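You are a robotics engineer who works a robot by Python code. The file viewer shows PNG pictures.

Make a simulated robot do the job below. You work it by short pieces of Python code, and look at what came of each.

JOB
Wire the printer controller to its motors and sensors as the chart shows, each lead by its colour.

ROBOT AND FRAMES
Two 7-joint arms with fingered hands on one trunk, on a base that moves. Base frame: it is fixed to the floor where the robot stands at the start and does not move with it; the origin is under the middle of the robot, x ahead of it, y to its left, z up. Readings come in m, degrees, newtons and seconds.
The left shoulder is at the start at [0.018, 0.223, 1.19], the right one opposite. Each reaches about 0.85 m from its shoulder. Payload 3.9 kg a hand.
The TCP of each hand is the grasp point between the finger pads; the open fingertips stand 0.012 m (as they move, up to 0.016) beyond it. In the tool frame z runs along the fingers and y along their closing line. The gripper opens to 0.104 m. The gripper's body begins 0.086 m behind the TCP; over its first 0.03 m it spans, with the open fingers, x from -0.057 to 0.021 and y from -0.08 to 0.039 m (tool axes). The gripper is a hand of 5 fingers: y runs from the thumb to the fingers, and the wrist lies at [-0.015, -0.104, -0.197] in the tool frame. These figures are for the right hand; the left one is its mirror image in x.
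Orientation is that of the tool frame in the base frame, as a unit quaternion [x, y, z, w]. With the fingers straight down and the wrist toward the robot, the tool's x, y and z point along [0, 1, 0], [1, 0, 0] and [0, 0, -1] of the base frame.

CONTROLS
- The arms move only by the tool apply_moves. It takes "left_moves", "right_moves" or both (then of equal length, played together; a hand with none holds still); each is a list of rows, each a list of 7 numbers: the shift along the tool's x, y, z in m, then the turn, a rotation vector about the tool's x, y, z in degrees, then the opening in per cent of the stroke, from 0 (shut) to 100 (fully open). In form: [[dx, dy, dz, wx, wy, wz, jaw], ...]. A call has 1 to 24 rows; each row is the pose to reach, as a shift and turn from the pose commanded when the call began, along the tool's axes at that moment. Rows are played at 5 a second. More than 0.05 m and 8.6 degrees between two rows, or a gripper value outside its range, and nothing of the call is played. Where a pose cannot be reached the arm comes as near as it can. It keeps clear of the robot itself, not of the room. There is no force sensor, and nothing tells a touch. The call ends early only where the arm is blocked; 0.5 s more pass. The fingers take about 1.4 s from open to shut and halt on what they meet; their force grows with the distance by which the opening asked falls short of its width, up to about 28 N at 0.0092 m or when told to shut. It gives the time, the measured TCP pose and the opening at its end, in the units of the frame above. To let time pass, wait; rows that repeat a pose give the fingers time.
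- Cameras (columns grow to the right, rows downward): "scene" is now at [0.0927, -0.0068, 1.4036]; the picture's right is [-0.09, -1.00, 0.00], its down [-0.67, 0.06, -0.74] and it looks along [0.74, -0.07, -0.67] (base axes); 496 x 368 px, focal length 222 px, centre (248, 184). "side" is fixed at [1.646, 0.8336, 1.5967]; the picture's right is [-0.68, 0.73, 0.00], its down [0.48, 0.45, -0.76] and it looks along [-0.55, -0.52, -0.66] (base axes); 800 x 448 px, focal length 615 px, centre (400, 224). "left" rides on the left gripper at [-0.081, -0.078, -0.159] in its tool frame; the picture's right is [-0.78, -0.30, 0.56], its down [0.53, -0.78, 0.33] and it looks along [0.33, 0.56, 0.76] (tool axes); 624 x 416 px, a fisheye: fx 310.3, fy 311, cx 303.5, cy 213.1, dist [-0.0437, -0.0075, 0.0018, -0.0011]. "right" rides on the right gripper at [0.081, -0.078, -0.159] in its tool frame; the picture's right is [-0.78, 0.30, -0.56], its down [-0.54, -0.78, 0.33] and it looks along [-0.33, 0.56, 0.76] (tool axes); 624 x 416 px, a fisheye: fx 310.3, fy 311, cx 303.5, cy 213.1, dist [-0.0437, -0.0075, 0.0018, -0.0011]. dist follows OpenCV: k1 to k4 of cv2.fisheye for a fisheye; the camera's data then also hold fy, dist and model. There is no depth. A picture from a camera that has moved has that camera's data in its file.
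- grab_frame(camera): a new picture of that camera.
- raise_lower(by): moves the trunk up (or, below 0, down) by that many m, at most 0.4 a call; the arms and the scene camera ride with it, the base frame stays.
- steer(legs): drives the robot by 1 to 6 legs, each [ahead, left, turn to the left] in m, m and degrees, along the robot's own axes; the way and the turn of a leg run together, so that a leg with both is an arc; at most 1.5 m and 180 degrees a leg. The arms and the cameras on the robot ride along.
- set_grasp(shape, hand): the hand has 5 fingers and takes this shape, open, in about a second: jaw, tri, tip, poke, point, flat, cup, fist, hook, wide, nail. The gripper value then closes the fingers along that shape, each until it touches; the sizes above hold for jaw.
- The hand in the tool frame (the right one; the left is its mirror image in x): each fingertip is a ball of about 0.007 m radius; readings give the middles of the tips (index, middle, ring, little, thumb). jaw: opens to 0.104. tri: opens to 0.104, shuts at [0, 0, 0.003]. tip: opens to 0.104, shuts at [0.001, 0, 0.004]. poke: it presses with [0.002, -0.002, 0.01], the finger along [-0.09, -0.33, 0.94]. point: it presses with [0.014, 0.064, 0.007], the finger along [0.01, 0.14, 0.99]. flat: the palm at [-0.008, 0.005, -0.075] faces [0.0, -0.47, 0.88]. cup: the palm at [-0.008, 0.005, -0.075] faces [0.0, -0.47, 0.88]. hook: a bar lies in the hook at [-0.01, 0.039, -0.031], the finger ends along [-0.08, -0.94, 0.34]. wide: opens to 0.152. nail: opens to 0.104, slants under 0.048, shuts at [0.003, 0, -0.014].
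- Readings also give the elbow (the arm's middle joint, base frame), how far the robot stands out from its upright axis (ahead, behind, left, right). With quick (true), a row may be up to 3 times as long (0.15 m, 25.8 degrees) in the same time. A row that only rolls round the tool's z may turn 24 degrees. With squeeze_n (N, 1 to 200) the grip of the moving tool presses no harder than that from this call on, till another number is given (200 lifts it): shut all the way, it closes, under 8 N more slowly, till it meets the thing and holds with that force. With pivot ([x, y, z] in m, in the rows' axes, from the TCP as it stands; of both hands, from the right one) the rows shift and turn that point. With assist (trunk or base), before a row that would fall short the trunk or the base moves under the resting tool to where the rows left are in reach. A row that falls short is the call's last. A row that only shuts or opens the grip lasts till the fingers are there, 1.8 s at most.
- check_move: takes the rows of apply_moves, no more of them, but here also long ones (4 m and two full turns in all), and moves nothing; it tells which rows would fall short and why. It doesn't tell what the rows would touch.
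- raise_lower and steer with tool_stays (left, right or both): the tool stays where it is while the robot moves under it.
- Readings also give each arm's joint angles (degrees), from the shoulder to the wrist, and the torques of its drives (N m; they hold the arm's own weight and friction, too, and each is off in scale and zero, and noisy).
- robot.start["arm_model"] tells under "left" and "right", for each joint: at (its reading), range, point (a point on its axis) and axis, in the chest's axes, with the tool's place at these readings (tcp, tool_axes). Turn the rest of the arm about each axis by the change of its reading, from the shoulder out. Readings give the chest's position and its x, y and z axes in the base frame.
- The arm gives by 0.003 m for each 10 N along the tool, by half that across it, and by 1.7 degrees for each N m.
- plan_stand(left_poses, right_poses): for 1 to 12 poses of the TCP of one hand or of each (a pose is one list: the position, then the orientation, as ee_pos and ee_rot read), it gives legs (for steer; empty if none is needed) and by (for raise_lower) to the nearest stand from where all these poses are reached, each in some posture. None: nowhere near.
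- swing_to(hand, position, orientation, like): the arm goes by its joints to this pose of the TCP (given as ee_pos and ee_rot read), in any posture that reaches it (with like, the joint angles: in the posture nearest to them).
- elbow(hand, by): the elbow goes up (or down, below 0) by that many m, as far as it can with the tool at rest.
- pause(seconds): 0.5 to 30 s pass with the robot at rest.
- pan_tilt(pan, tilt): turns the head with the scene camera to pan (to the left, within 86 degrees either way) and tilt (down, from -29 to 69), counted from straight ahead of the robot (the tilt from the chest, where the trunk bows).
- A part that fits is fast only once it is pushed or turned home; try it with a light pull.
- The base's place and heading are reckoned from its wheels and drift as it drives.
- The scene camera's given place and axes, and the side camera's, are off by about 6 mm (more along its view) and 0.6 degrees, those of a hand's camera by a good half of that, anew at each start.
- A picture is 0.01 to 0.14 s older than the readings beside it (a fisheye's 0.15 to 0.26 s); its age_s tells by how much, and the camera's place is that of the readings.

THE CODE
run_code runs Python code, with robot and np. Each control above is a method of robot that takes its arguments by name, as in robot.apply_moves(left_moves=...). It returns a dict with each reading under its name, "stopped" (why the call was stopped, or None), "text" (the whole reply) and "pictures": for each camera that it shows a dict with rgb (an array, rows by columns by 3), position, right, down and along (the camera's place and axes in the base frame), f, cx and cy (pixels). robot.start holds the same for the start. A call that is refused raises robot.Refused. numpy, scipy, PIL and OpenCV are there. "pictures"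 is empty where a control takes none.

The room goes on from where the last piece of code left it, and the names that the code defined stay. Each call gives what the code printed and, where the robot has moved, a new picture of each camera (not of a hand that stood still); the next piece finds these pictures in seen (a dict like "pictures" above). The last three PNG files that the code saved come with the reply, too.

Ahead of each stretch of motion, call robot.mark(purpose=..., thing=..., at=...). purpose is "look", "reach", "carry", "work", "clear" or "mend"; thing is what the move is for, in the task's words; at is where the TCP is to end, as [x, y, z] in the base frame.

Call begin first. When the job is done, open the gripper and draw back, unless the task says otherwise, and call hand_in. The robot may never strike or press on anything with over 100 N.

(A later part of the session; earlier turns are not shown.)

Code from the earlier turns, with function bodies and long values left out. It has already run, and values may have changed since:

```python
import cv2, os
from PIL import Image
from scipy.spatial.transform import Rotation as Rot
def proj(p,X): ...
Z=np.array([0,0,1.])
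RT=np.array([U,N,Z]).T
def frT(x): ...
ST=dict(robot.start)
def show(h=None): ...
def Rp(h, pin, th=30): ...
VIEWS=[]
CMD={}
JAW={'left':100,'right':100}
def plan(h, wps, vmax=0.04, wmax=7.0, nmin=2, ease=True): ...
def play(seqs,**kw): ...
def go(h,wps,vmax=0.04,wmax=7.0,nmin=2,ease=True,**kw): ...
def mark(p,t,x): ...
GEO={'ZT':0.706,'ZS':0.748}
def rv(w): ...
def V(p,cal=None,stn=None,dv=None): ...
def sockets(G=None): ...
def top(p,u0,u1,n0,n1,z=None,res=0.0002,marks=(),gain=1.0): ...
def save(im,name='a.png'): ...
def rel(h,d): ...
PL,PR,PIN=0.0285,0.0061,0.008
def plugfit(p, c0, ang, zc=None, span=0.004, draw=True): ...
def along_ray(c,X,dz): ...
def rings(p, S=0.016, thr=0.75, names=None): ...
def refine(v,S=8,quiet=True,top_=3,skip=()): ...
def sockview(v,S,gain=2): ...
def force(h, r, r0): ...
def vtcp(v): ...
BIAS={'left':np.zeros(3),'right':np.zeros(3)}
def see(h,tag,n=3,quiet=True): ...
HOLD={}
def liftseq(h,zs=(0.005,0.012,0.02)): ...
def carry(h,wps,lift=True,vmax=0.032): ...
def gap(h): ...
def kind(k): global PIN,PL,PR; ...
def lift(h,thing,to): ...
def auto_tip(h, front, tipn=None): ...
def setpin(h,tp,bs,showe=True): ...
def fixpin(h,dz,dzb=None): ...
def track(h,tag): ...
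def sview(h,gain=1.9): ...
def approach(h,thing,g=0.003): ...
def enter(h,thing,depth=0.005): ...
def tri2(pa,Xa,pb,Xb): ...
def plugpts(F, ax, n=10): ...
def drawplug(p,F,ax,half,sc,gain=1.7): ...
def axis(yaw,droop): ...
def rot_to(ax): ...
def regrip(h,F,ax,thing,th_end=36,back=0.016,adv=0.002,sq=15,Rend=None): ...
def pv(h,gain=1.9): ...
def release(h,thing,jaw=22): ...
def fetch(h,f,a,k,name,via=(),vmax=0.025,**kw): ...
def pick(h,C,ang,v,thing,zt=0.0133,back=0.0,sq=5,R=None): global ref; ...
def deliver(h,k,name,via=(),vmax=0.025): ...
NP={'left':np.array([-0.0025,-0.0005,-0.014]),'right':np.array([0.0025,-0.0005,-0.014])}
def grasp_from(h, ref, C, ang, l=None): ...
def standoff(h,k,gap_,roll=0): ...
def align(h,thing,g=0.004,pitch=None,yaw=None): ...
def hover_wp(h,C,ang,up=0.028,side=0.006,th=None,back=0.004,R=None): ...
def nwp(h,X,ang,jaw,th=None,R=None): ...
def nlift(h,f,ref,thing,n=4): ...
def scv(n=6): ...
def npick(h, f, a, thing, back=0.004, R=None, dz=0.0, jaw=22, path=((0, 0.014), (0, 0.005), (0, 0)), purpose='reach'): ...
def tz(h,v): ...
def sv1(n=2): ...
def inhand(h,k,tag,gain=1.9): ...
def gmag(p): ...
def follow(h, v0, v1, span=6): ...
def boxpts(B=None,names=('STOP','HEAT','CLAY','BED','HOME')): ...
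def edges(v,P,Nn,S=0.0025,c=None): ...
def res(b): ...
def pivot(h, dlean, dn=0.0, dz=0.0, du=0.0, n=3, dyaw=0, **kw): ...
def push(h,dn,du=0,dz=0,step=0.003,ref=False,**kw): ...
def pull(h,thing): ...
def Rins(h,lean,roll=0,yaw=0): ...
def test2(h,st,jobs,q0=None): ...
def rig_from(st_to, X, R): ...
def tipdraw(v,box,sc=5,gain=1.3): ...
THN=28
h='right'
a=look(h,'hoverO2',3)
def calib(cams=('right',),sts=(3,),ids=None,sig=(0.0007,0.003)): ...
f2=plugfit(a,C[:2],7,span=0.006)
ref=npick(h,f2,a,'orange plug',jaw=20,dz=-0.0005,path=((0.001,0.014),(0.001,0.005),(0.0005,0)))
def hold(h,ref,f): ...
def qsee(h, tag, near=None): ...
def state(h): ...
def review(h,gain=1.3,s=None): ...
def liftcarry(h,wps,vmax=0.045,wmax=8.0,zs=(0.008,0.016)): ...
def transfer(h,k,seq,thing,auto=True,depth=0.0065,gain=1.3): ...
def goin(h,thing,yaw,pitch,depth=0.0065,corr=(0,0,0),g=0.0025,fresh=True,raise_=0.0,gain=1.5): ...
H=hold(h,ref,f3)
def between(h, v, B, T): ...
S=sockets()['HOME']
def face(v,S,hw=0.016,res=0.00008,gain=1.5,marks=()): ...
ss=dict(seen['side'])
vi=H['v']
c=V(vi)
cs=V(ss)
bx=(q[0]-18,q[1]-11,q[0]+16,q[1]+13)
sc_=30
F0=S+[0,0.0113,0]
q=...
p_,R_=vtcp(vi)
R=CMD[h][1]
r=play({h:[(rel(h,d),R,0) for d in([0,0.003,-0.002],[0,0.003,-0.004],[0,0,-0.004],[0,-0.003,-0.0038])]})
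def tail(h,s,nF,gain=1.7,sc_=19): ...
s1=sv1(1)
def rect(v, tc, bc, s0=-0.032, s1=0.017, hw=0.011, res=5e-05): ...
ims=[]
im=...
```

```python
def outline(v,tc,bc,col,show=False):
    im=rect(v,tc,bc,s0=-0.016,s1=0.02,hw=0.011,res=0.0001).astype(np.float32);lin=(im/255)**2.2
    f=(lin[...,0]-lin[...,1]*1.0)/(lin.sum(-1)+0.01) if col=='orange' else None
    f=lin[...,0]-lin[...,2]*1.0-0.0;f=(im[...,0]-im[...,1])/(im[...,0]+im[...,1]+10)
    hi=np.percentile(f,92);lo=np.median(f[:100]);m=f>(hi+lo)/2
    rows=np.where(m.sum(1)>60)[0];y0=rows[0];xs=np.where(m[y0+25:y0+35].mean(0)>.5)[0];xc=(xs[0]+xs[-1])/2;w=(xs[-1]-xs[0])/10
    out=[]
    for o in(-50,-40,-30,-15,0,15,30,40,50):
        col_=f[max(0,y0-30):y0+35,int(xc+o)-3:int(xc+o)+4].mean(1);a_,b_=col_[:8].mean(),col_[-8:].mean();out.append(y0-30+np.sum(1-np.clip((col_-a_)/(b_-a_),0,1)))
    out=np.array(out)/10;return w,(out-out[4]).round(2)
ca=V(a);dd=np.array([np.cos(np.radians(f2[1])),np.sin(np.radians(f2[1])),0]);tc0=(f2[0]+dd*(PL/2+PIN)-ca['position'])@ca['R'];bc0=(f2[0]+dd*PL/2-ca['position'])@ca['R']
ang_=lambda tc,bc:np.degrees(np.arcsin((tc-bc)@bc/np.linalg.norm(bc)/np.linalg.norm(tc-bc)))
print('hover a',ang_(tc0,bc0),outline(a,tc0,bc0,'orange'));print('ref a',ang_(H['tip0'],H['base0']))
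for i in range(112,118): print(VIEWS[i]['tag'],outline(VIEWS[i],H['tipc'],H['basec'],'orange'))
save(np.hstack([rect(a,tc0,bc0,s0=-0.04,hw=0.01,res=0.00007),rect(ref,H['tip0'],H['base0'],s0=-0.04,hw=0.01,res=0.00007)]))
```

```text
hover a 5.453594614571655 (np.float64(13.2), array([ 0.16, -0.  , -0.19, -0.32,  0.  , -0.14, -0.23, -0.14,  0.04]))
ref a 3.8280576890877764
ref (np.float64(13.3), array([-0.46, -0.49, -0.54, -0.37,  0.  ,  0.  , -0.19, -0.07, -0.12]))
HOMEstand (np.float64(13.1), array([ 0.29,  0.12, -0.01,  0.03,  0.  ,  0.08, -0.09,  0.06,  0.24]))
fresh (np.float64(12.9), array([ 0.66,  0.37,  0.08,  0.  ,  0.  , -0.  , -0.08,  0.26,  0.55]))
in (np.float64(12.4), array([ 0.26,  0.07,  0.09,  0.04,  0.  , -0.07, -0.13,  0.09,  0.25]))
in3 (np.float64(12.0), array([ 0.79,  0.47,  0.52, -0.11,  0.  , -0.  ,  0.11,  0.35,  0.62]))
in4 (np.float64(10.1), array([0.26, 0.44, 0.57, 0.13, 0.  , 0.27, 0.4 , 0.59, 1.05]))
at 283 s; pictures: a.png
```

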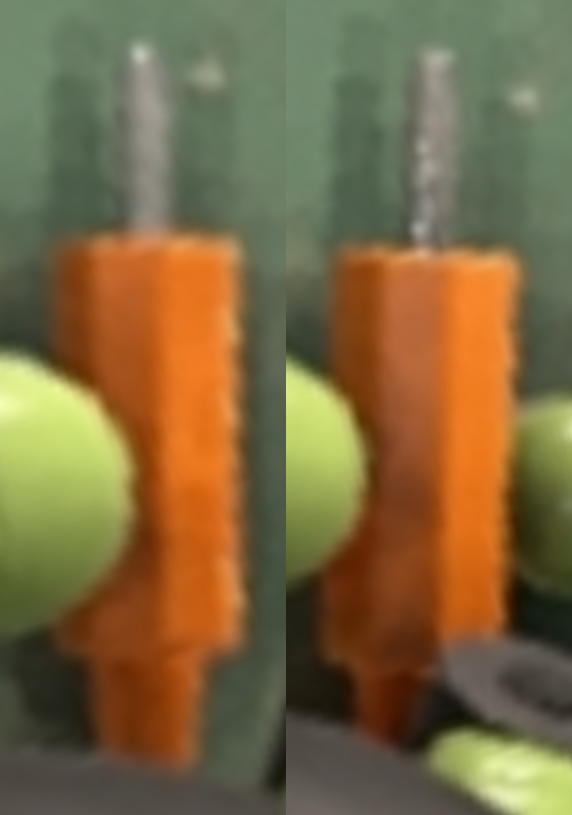

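```python
def aim(h,yaw,pitch,X,b,n=None,droll=0):
    # rows that level the plug about its tip and bring the tip to X (rig); b = bias of the unloaded arm
    H=HOLD[h];T=state(h)[0];p,Rt=vtcp(H['v']);Q=rv([0,np.radians(droll),0])@rot_to(axis(yaw,pitch)).T;w=Rot.from_matrix(Q).as_rotvec();R0_=CMD[h][1]
    n=n or max(2,int(np.ceil(np.degrees(np.linalg.norm(w))/5.5)));seq=[]
    for i in range(1,n+1):
        t=i/n;Qi=rv(w*t);Ti=T+(X-T)*t;Ti[1]=X[1] if T[1]<X[1] else Ti[1];seq.append((frT(Ti+Qi@(p-T)-b),RT@Qi@RT.T@R0_,0))
    return seq
def onface(h,v,tc):
    c=V(v);d=c['R']@tc;return c['position']-d*c['position'][1]/d[1]-sockets()[HOLD[h]['k']]
vi=H['v'];c=V(vi);T=along_ray(c,np.array([S[0]+0.02-176e-4,-0.008+83e-4,S[2]]),-0.0087);B=T-axis(-1,-17)*PIN
H['tipc']=(T-c['position'])@c['R'];H['basec']=(B-c['position'])@c['R'];print(T-S)
seq=aim(h,-1,-17,S+[0,0.002,0.003],np.array([0.001,0.0014,0.0003]),n=4,droll=-2);seq.append((seq[-1][0]+RT@np.array([0,-0.0042,0]),seq[-1][1],0))
mark('mend','orange plug into HOME',seq[-1][0]);r=play({h:seq});F=force(h,r,H['r0']);v=qsee(h,'touch','HOME');tc,bc=follow(h,vi,v,span=3);e=onface(h,v,tc);print('force',F,'gap',gap(h),'tip on face',(e*1000).round(1),'rigid',(onface(h,v,H['tipc'])*1000).round(1))
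i0=top(v,S[0]-0.02,S[0]+0.02,-0.008,0.05,z=S[2],res=0.0001,gain=2.0,marks=[S,along_ray(V(v),S+e,-e[2])])[:570,:398];H.update(v=v,tipc=tc,basec=bc)
if gap(h)>0.0205 and -0.005<e[2]<0.0065 and abs(e[0])<0.003 and F[1]<-2:
    R=CMD[h][1];d=-e*[1,0,1];over=np.sign(d[2])*0.0005
    r=play({h:[(rel(h,x),R,0) for x in(d*0.5+[0,0.0012,0],d+[0,0.001,over],d+[0,-0.002,over],d+[0,-0.005,0])]});H['F']=force(h,r,H['r0']);print(H['F'],gap(h))
    s1=sv1(1);H['v']=qsee(h,'in5','HOME');save(np.hstack([i0,pv(h,2.0),tail(h,s1,0.007)]))
else: save(np.hstack([i0,tail(h,sv1(1),0.0135)]))
```

```text
[ 0.0007 -0.0003 -0.0087]
 right T [0.1863 0.014  0.7356] err mm [ 0.1  1.5 -0.1] deg 0.14 w 0.0047 t 284.5
 seen -cmd mm [ 0.8  3.6 -1.3] rot [ 0.3 -0.   0.1] rings ['STOP', 'CLAY', 'HOME']
 follow [1.  1.1 1.3] [-1.3 -0.1  1.1] 0.39 0.41
force [-0.2 -5.8 -0.2] gap 0.0215 tip on face [0.2 0.  5.6] rigid [-0.1  0.   1.4]
 right T [0.1874 0.0124 0.7314] err mm [1.4 5.  1.3] deg 0.35 w 0.0038 t 285.6
[ -3.2 -14.2  -3.8] 0.0215
 seen -cmd mm [2.5 8.  0.5] rot [ 0.4  0.2 -0.1] rings ['STOP', 'CLAY', 'HOME', 'H']
at 286 s; pictures: scene, right, side, a.png
```

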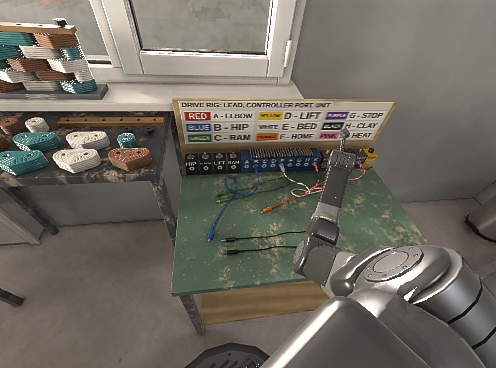

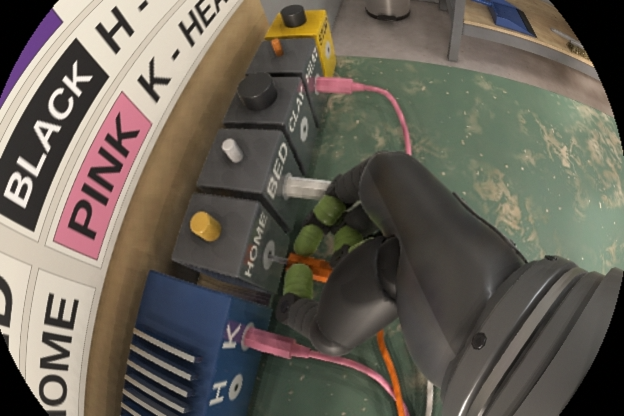

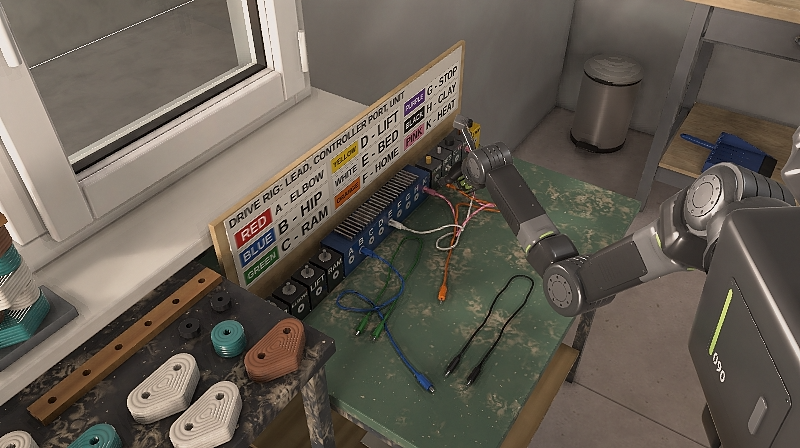

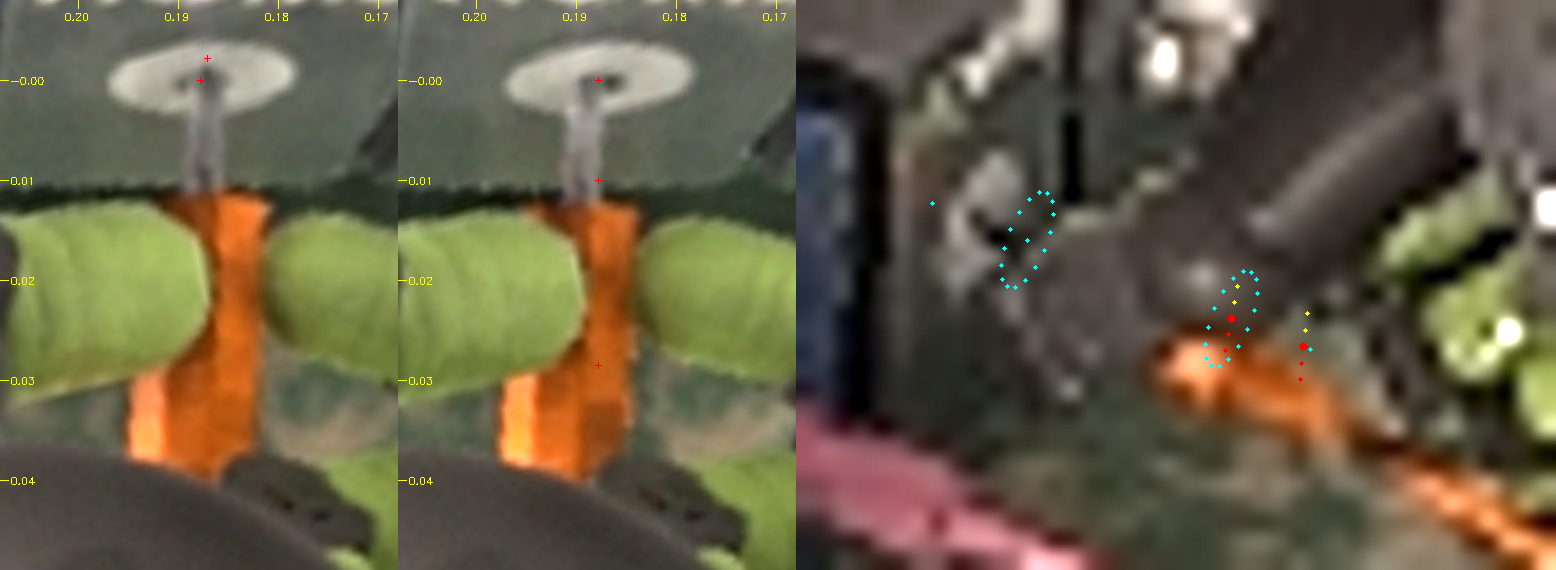

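```python
vi=H['v'];c=V(vi);T=S+np.array([0.0012,0,-0.0005]);B=T-axis(-2,10)*PIN;H['tipc']=(T-c['position'])@c['R'];H['basec']=(B-c['position'])@c['R']
seq=aim(h,-2,10,S+[0,0.0003,0],np.array([0.0008,0.0017,-0.0010]),n=3,droll=10)
pe,Re,_=seq[-1];seq+=[(pe+RT@np.array([0,x,0]),Re,0) for x in(-0.002,-0.0045)]
mark('mend','orange plug into HOME',seq[-1][0]);r=play({h:seq});H['F']=force(h,r,H['r0']);print(H['F'],gap(h))
s1=sv1(1);H['v']=qsee(h,'in6','HOME');save(np.hstack([pv(h,2.0),tail(h,s1,0.010)]))
```

```text
right T [0.185  0.0118 0.7355] err mm [-0.2  1.1  0.3] deg 0.18 w 0.0037 t 287.1
[ 0.7 -6.4  0.1] 0.0215
 seen -cmd mm [-0.1  2.6 -1.5] rot [ 0.3 -0.2 -0.2] rings ['CLAY']
at 287 s; pictures: scene, right, side, a.png
```

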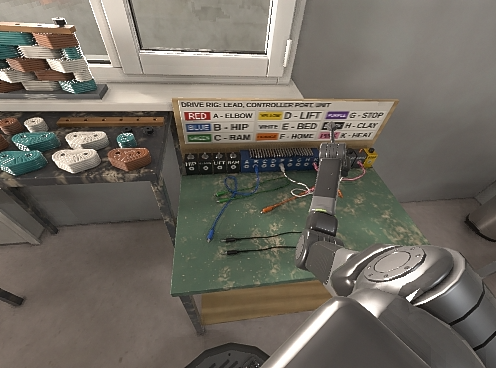

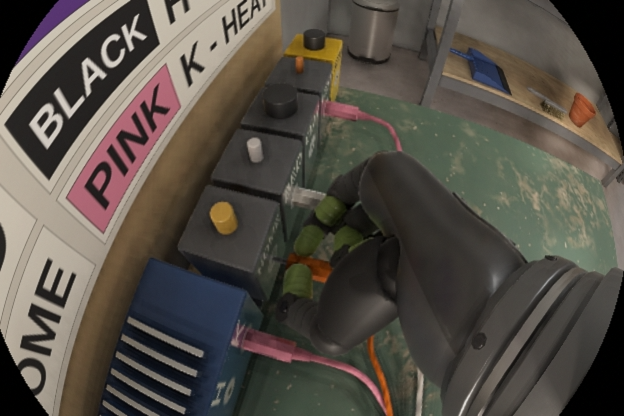

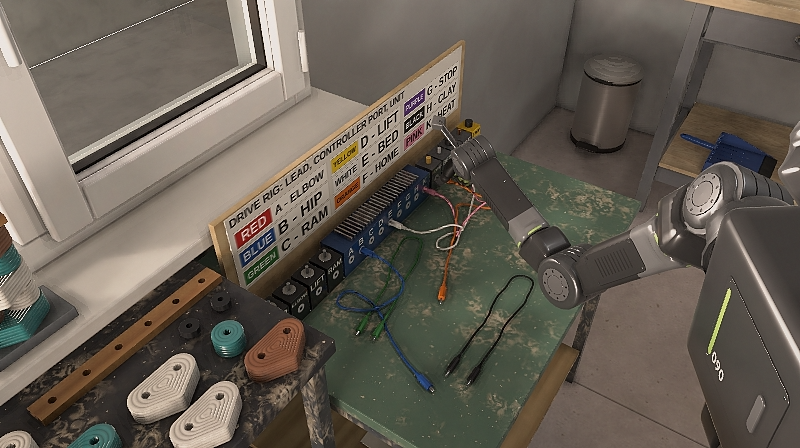

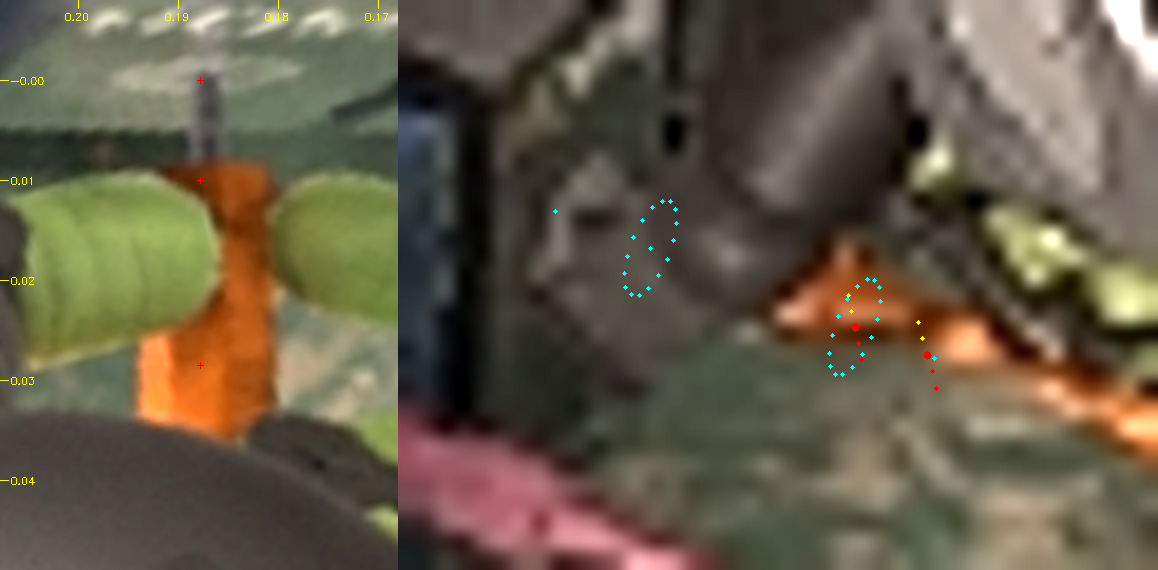

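```python
R=CMD[h][1];mark('work','orange plug into HOME',rel(h,[0,-0.004,-0.002]))
r=play({h:[(rel(h,d),R,0) for d in([0,0,-0.0015],[0,-0.002,-0.002],[0,-0.0045,-0.002])]});H['F']=force(h,r,H['r0']);print(H['F'],gap(h))
s1=sv1(1);H['v']=qsee(h,'in7','HOME');save(np.hstack([pv(h,2.0),tail(h,s1,0.006)]))
```

```text
right T [0.1861 0.0078 0.7335] err mm [0.9 1.7 0.3] deg 0.19 w 0.004 t 288.1
[-0.1 -6.9 -0.5] 0.0215
 seen -cmd mm [-0.1  0.2  1.5] rot [-0.1 -0.   0.1] rings []
at 288 s; pictures: scene, right, side, a.png
```

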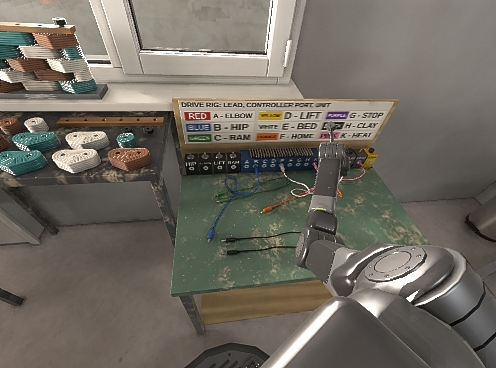

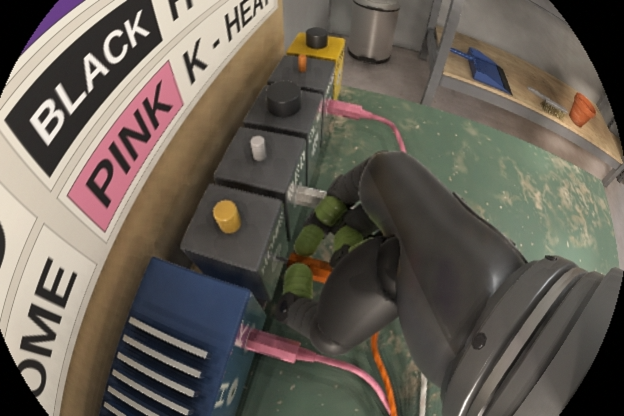

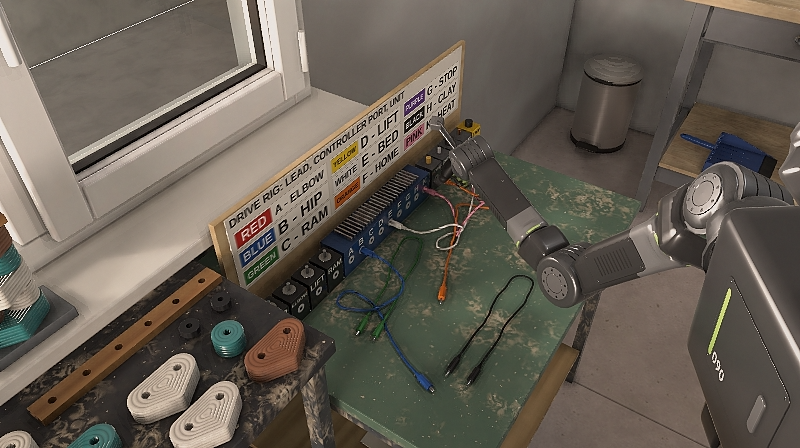

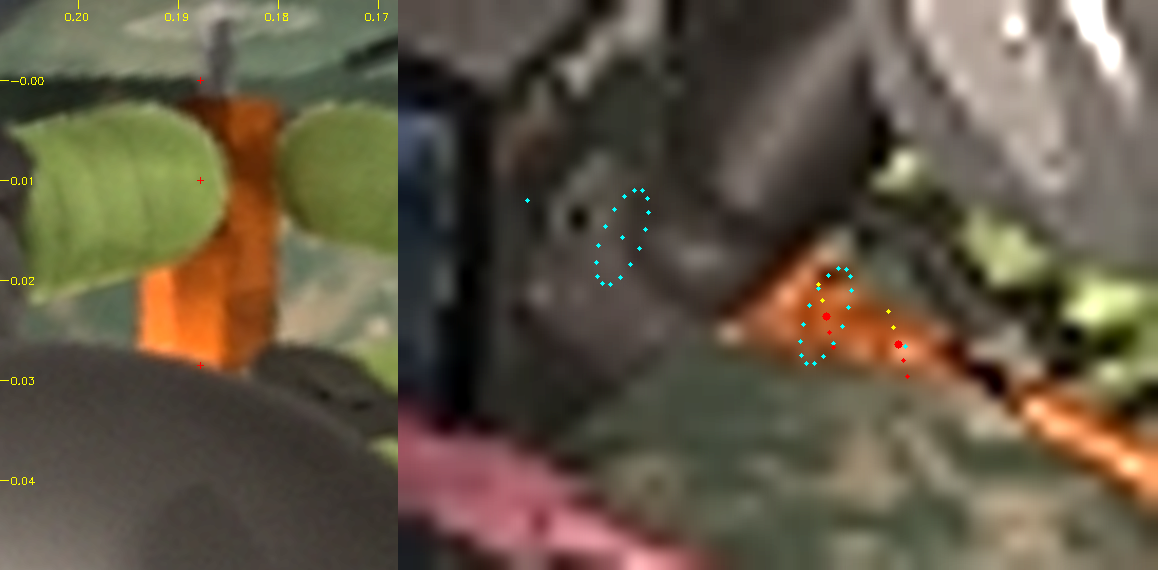

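```python
R=CMD[h][1];mark('work','orange plug into HOME',rel(h,[0,-0.003,0]));r=play({h:[(rel(h,[0,-0.003,0]),R,0)]});print(force(h,r,H['r0']))
BIAS['right']=np.array([0.0007,0.0013,-0.0003])
def shiftgrip(h,k,nF,roll,thing,back=0.0225,lean=30,jaw=17,yaw=0,dz=-0.001,purpose='mend',unload=0.003):
    R=Rins(h,lean,roll,yaw);X=sockets()[k]+[0,nF+back,dz];w1=(frT(X-BIAS[h])-R@NP[h],R,jaw);mark(purpose,thing,w1[0])
    s0=[(rel(h,[0,unload,0]),CMD[h][1],jaw)];c0=CMD[h];CMD[h]=s0[0][:2];JAW[h]=jaw;s1=plan(h,[w1],vmax=0.008,wmax=5,ease=False);CMD[h]=c0
    r=play({h:s0+s1});H=HOLD[h];print(' force',force(h,r,H['r0']));v=see(h,'regrip',1);H['v']=v;p_,R_=vtcp(v);print(' tips',[((p_+R_@np.array(ST[h+'_fingertips'][i])-sockets()[k])*1000).round(1) for i in(0,4)])
    save(np.hstack([pv(h,1.8),tail(h,sv1(1),nF)]))
shiftgrip(h,'HOME',0.006,-3,'orange plug in HOME',unload=0.0045)
```

```text
right T [0.185  0.0061 0.7341] err mm [-0.2  3.   0.9] deg 0.1 w 0.004 t 288.5
[ -0.4 -11.2  -0.6]
 right T [0.1877 0.0223 0.7244] err mm [ 0.4 -0.1 -0.3] deg 0.32 w 0.0197 t 289.8
 force [-0.7 -1.5 -1. ]
 seen TCP [0.1891 0.0245 0.7244] -cmd mm [ 1.8  2.1 -0.4] rot [-0.2 -0.2 -0.2] rings 2
 tips [array([-16.1,  28.7,  -2.2]), array([17.2, 29.8,  0.7])]
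at 290 s; pictures: scene, right, side, a.png
```

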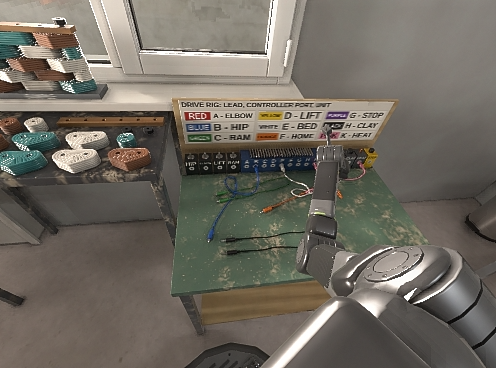

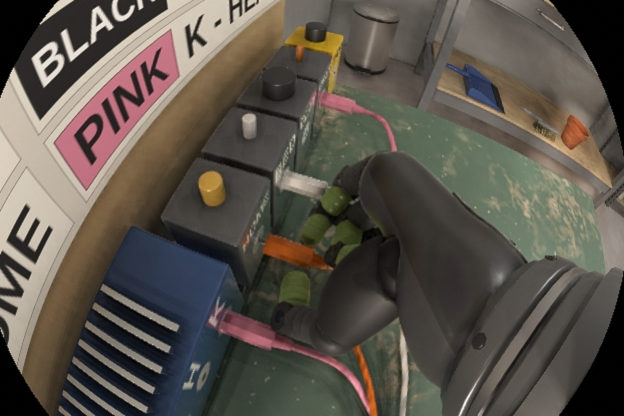

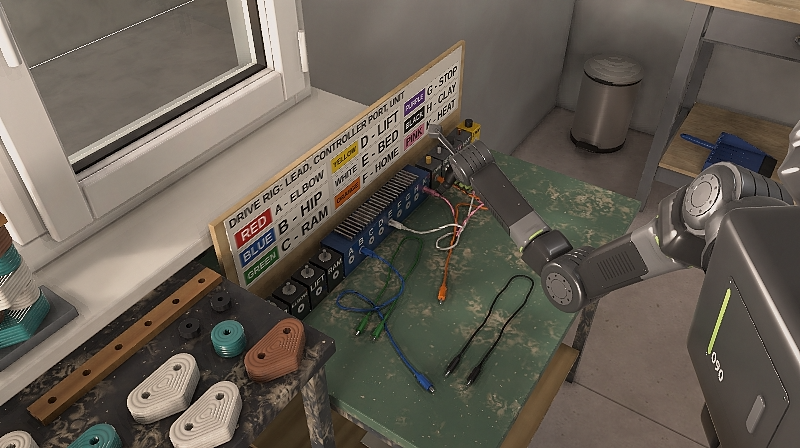

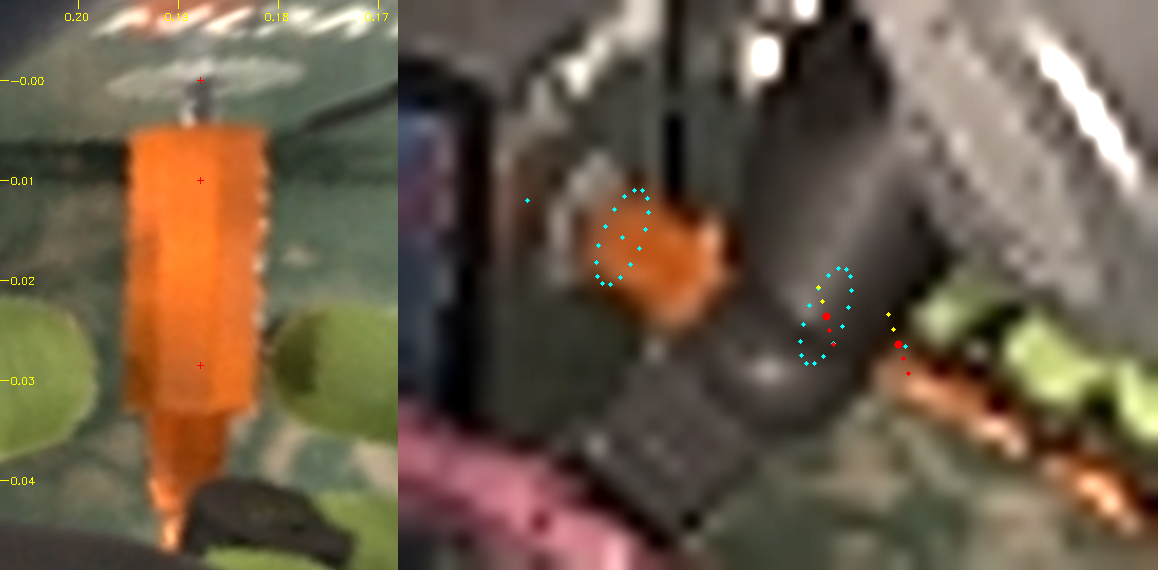

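```python
R=CMD[h][1];mark('work','press orange plug home in HOME',rel(h,[0,-0.017,0]));p=rel(h,[-0.0003,-0.0025,-0.0015])
r=play({h:[(p,R,14),(p,R,0),(p,R,0)]},squeeze_n=22);H['r0']=r;print(gap(h))
r=play({h:[(rel(h,d),R,0) for d in([0,-0.002,0.0018],[0,-0.006,0.0022],[0,-0.010,0.0022],[0,-0.0145,0.0022])]});H['F']=force(h,r,H['r0']);print(H['F'],gap(h));H['v']=see(h,'push',1);i1=pv(h,2.0);save(i1)
```

```text
right T [0.1879 0.0206 0.7243] err mm [0.9 0.7 1.1] deg 0.27 w 0.0084 t 291.4
0.0214
 right T [0.1873 0.0114 0.7256] err mm [0.3 6.  0.2] deg 0.21 w 0.0086 t 292.6
[ -1.3 -18.2   0.1] 0.0217
 seen TCP [0.1873 0.0157 0.7247] -cmd mm [ 0.3 10.4 -0.8] rot [ 0.2 -0.3 -0.2] rings 1
at 293 s; pictures: scene, right, side, a.png
```

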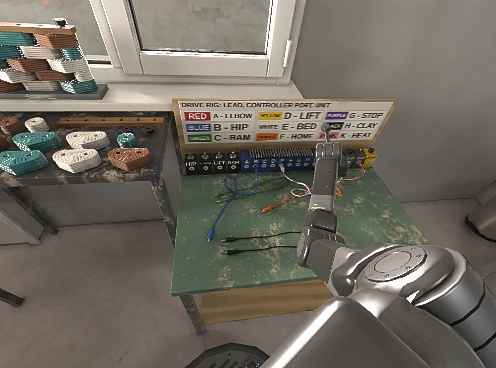

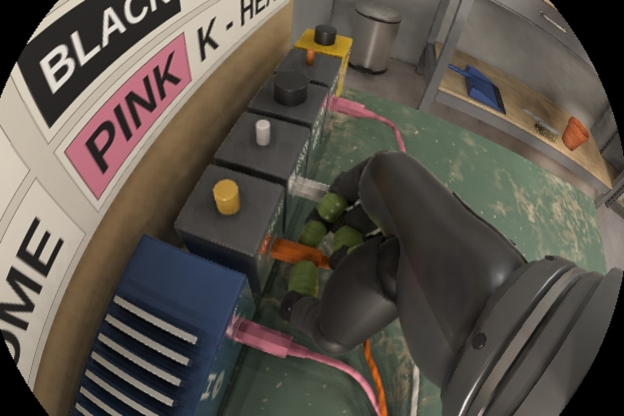

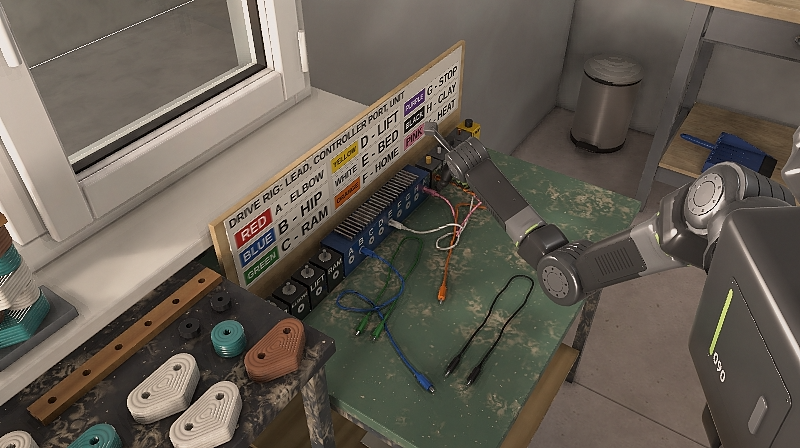

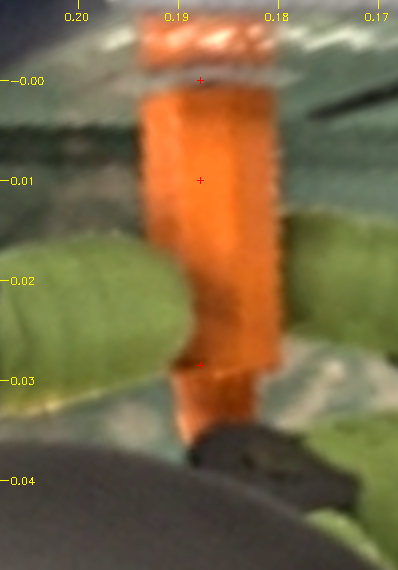

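```python
def pull(h,thing,extra=0.003):
    H=HOLD[h];R=CMD[h][1];x=-H['F'][1]/1900+extra;lat=-H['F']/1650*[0.6,0,0.6];mark('work','light pull on '+thing,rel(h,[0,x,0]))
    r=play({h:[(rel(h,(lat+[0,x,0])*t),R,0) for t in(.45,.8,1)]});print(' pull force',force(h,r,H['r0']),'gap',gap(h));H['v']=see(h,'pull',1);return pv(h)
i2=push(h,0.003);i3=pull(h,'orange plug in HOME');save(np.hstack([i1,i2,i3]))
```

```text
right T [0.1867 0.0103 0.724 ] err mm [-0.4  7.9 -1.4] deg 0.28 w 0.0089 t 293.1
 force [ -2.8 -24.2  -0.2] gap 0.0214 [0.0039, 0.0108, -0.0136] [0.0001, -0.0098, -0.018]
 seen TCP [0.1876 0.0128 0.7251] -cmd mm [ 0.6 10.4 -0.3] rot [ 0.3 -0.3 -0.4] rings 0
 right T [0.1892 0.0155 0.7258] err mm [ 1.2 -2.6  0.3] deg 0.39 w 0.0076 t 294.0
 pull force [3.9 5.9 2.2] gap 0.0226
 seen TCP [0.1888 0.0157 0.7252] -cmd mm [ 0.8 -2.4 -0.3] rot [-0.1 -0.1  0. ] rings 1
at 294 s; pictures: scene, right, side, a.png
```

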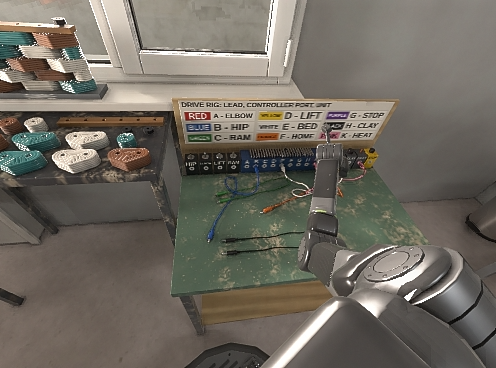

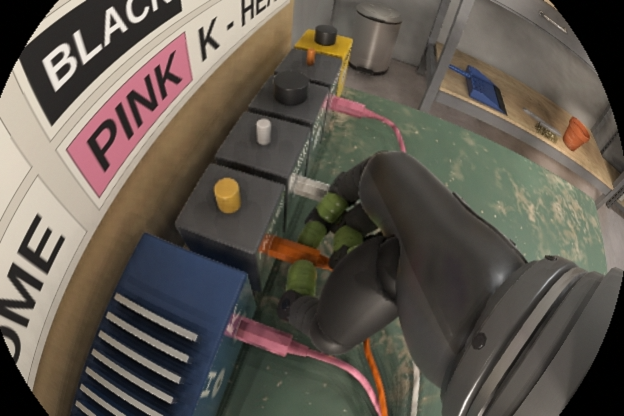

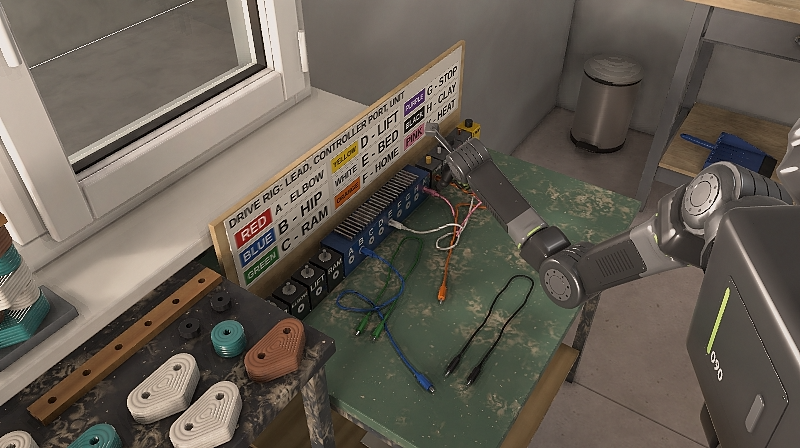

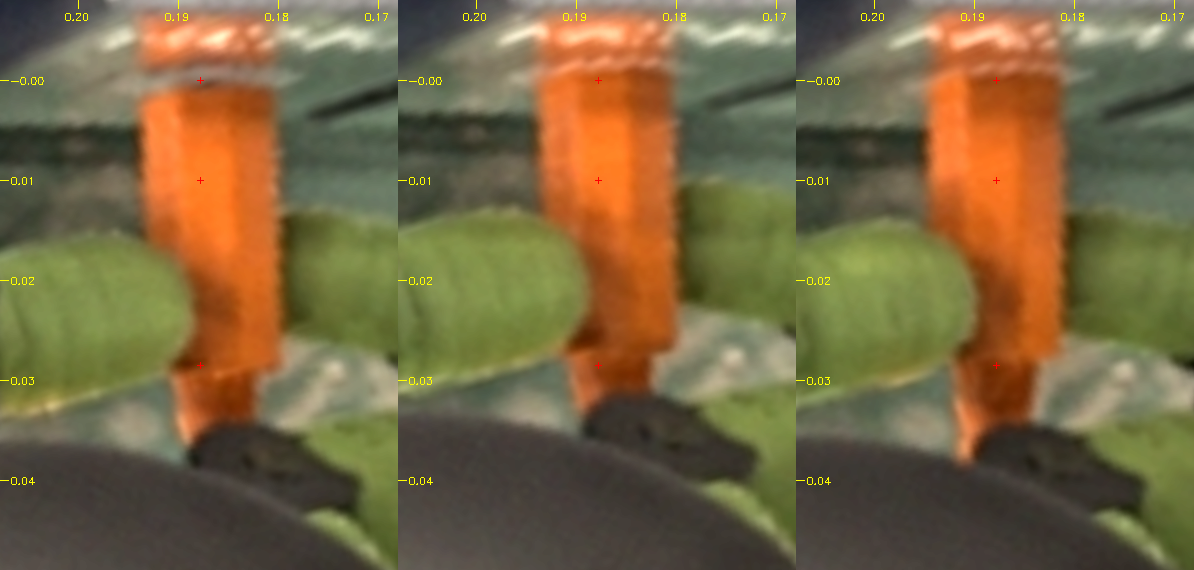

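```python
s=sv1(4);save(top(s,0.1,0.7,-0.02,0.35,res=0.0006,gain=1.3),'a.png');f=plugfit(s,(0.463,0.186),20,span=0.008);save(f[2],'b.png')
```

```text
plug [0.4666 0.1817 0.7048] pin 25.9 score 0.57
at 294 s; pictures: a.png, b.png
```

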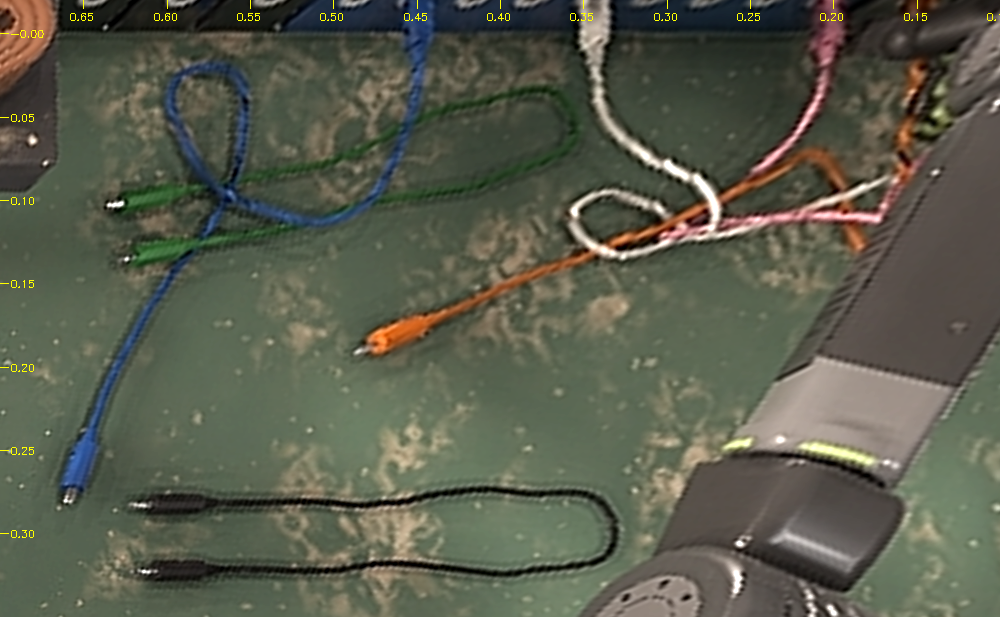

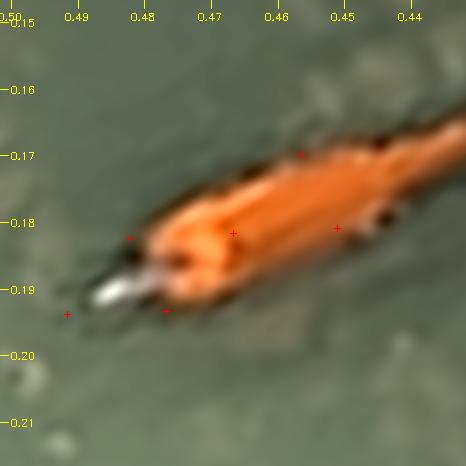

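```python
def release(h,thing,jaw=17,up=0.026,back=0.010):
    R=CMD[h][1];mark('clear',thing,rel(h,[0,back,up]))
    play({h:[(rel(h,[0,-0.002,0]),R,jaw)]});return (rel(h,[0,back,up]),R,jaw+2)
w0=release(h,'orange plug in HOME')
C=np.array([0.4625,0.180,GEO['ZT']+0.006]);hw=hover_wp(h,C,25,side=0.009);mark('reach','second orange plug',hw[0])
wps=[w0,nwp(h,[0.27,0.085,0.815],-65,22),nwp(h,[0.425,0.17,0.785],5,22),hw]
r=go(h,wps,vmax=0.042,wmax=7.8);a=see(h,'hoverO1',2);f2=plugfit(a,C[:2],25,span=0.005);save(f2[2],'b.png');show(h)
```

```text
right T [0.1893 0.0158 0.7264] err mm [ 1.2 -0.3  0.9] deg 0.36 w 0.0125 t 294.8
 right T [0.4595 0.1865 0.7207] err mm [ 1.  -0.1  1.1] deg 0.15 w 0.022 t 298.8
 seen TCP [0.4592 0.186  0.7232] -cmd mm [ 0.7 -0.5  3.7] rot [ 0.2 -0.1 -0.9] rings 10
 plug [0.4623 0.1797 0.7048] pin 25.0 score 0.47
right T [0.4595 0.1865 0.7207] w 0.022 q [1.2, 22.4, 36.8, 103.2, 59.0, -83.4, -9.6] elb [0.3228 0.5232 0.7967]
base [0.6173 0.7284] -60.3 chest [0.618  0.73   1.1001] stop None t 298.8
at 299 s; pictures: scene, right, side, b.png
```

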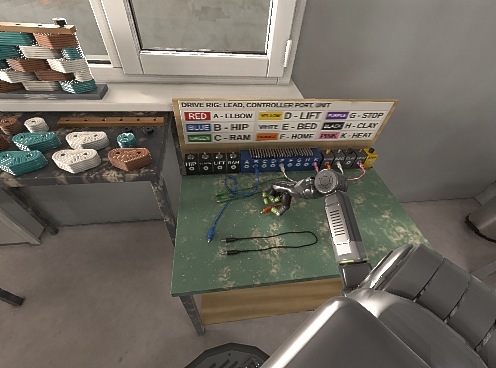

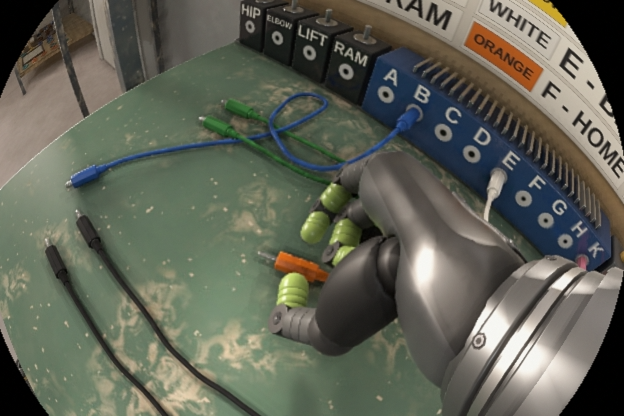

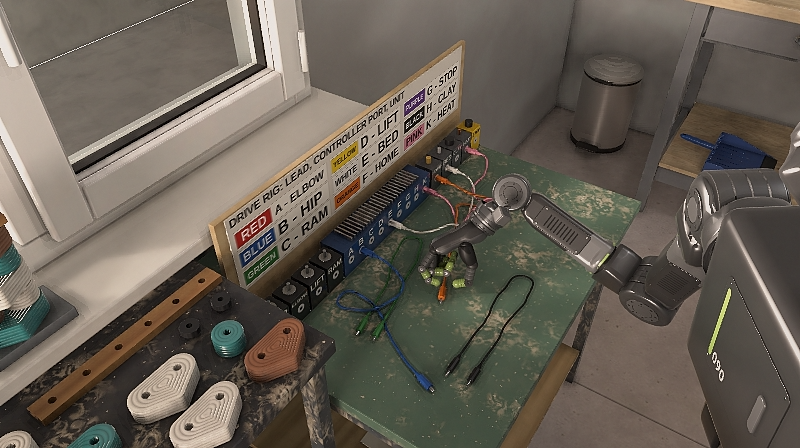

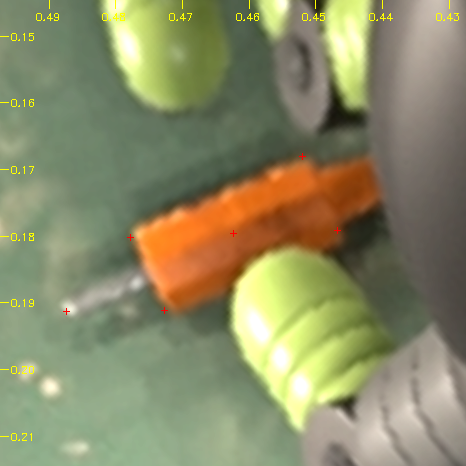

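```python
a=see(h,'hoverO1',2);f2=plugfit(a,C[:2],25,span=0.003)
def npick(h,f,a,thing,back=0.005,R=None,dz=-0.001,jaw=20,path=((0,0.014),(0,0.005),(0,0)),purpose='reach',firm=14):
    C,ang=f[0],f[1];R=Rp(h,ang,THN) if R is None else R;d=np.array([np.cos(np.radians(ang)),np.sin(np.radians(ang)),0])
    G=C-d*back;G[2]=GEO['ZT']+0.0065+dz;b=0.6*a['bias']+0.4*BIAS[h];b[2]=0;p=frT(G-b)-R@NP[h];mark(purpose,thing,p);r0=dict(ST)
    seq=[(p+Z*z-R[:,1]*o,R,jaw) for o,z in path];r=play({h:seq});print(' table force',force(h,r,r0));p=seq[-1][0]
    r=play({h:[(p,R,0)]},squeeze_n=5);print(' gap',gap(h))
    if firm: r=play({h:[(p,R,0)]},squeeze_n=firm);print(' gap',gap(h),force(h,r,r0))
    ref=see(h,'ref',2);tz(h,ref);return ref
ref=npick(h,f2,a,'second orange plug');f3=plugfit(ref,f2[0][:2],f2[1],span=0.003);save(f3[2],'b.png');H=hold(h,ref,f3)
save(np.hstack([rect(x,H['tipc'],H['basec'],s0=-0.04,hw=0.016,res=0.00007) for x in(VIEWS[112],ref)]))
```

```text
seen TCP [0.4593 0.186  0.7232] -cmd mm [ 0.7 -0.5  3.7] rot [ 0.2 -0.1 -0.9] rings 10
 plug [0.4624 0.1796 0.7048] pin 24.6 score 0.48
 right T [0.4612 0.1767 0.695 ] err mm [-0.1 -2.   4.2] deg 0.48 w 0.0219 t 299.7
 table force [ 0.4  0.5 -4.2]
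 right T [0.4608 0.177  0.695 ] err mm [-0.5 -1.7  4.2] deg 0.33 w 0.011 t 300.4
 gap 0.0255
 right T [0.4624 0.1787 0.6938] err mm [1.1 0.  3. ] deg 0.44 w 0.0076 t 301.3
 gap 0.0237 [-0.1  1.5 -3.2]
 seen TCP [0.4625 0.179  0.6925] -cmd mm [1.2 0.3 1.7] rot [ 0.1 -0.1  0.3] rings 9
 tips z [8.  9.2] gap 0.0237 [0.0043, 0.0103, -0.0139] [0.0027, -0.0132, -0.0161]
 plug [0.4612 0.18   0.7048] pin 27.0 score 0.61
 in tool [ 0.0051 -0.0015 -0.0112] [ 0.8815 -0.0355  0.4708]
 grip 17.5 mm behind the front
at 301 s; pictures: scene, right, side, b.png, a.png
```

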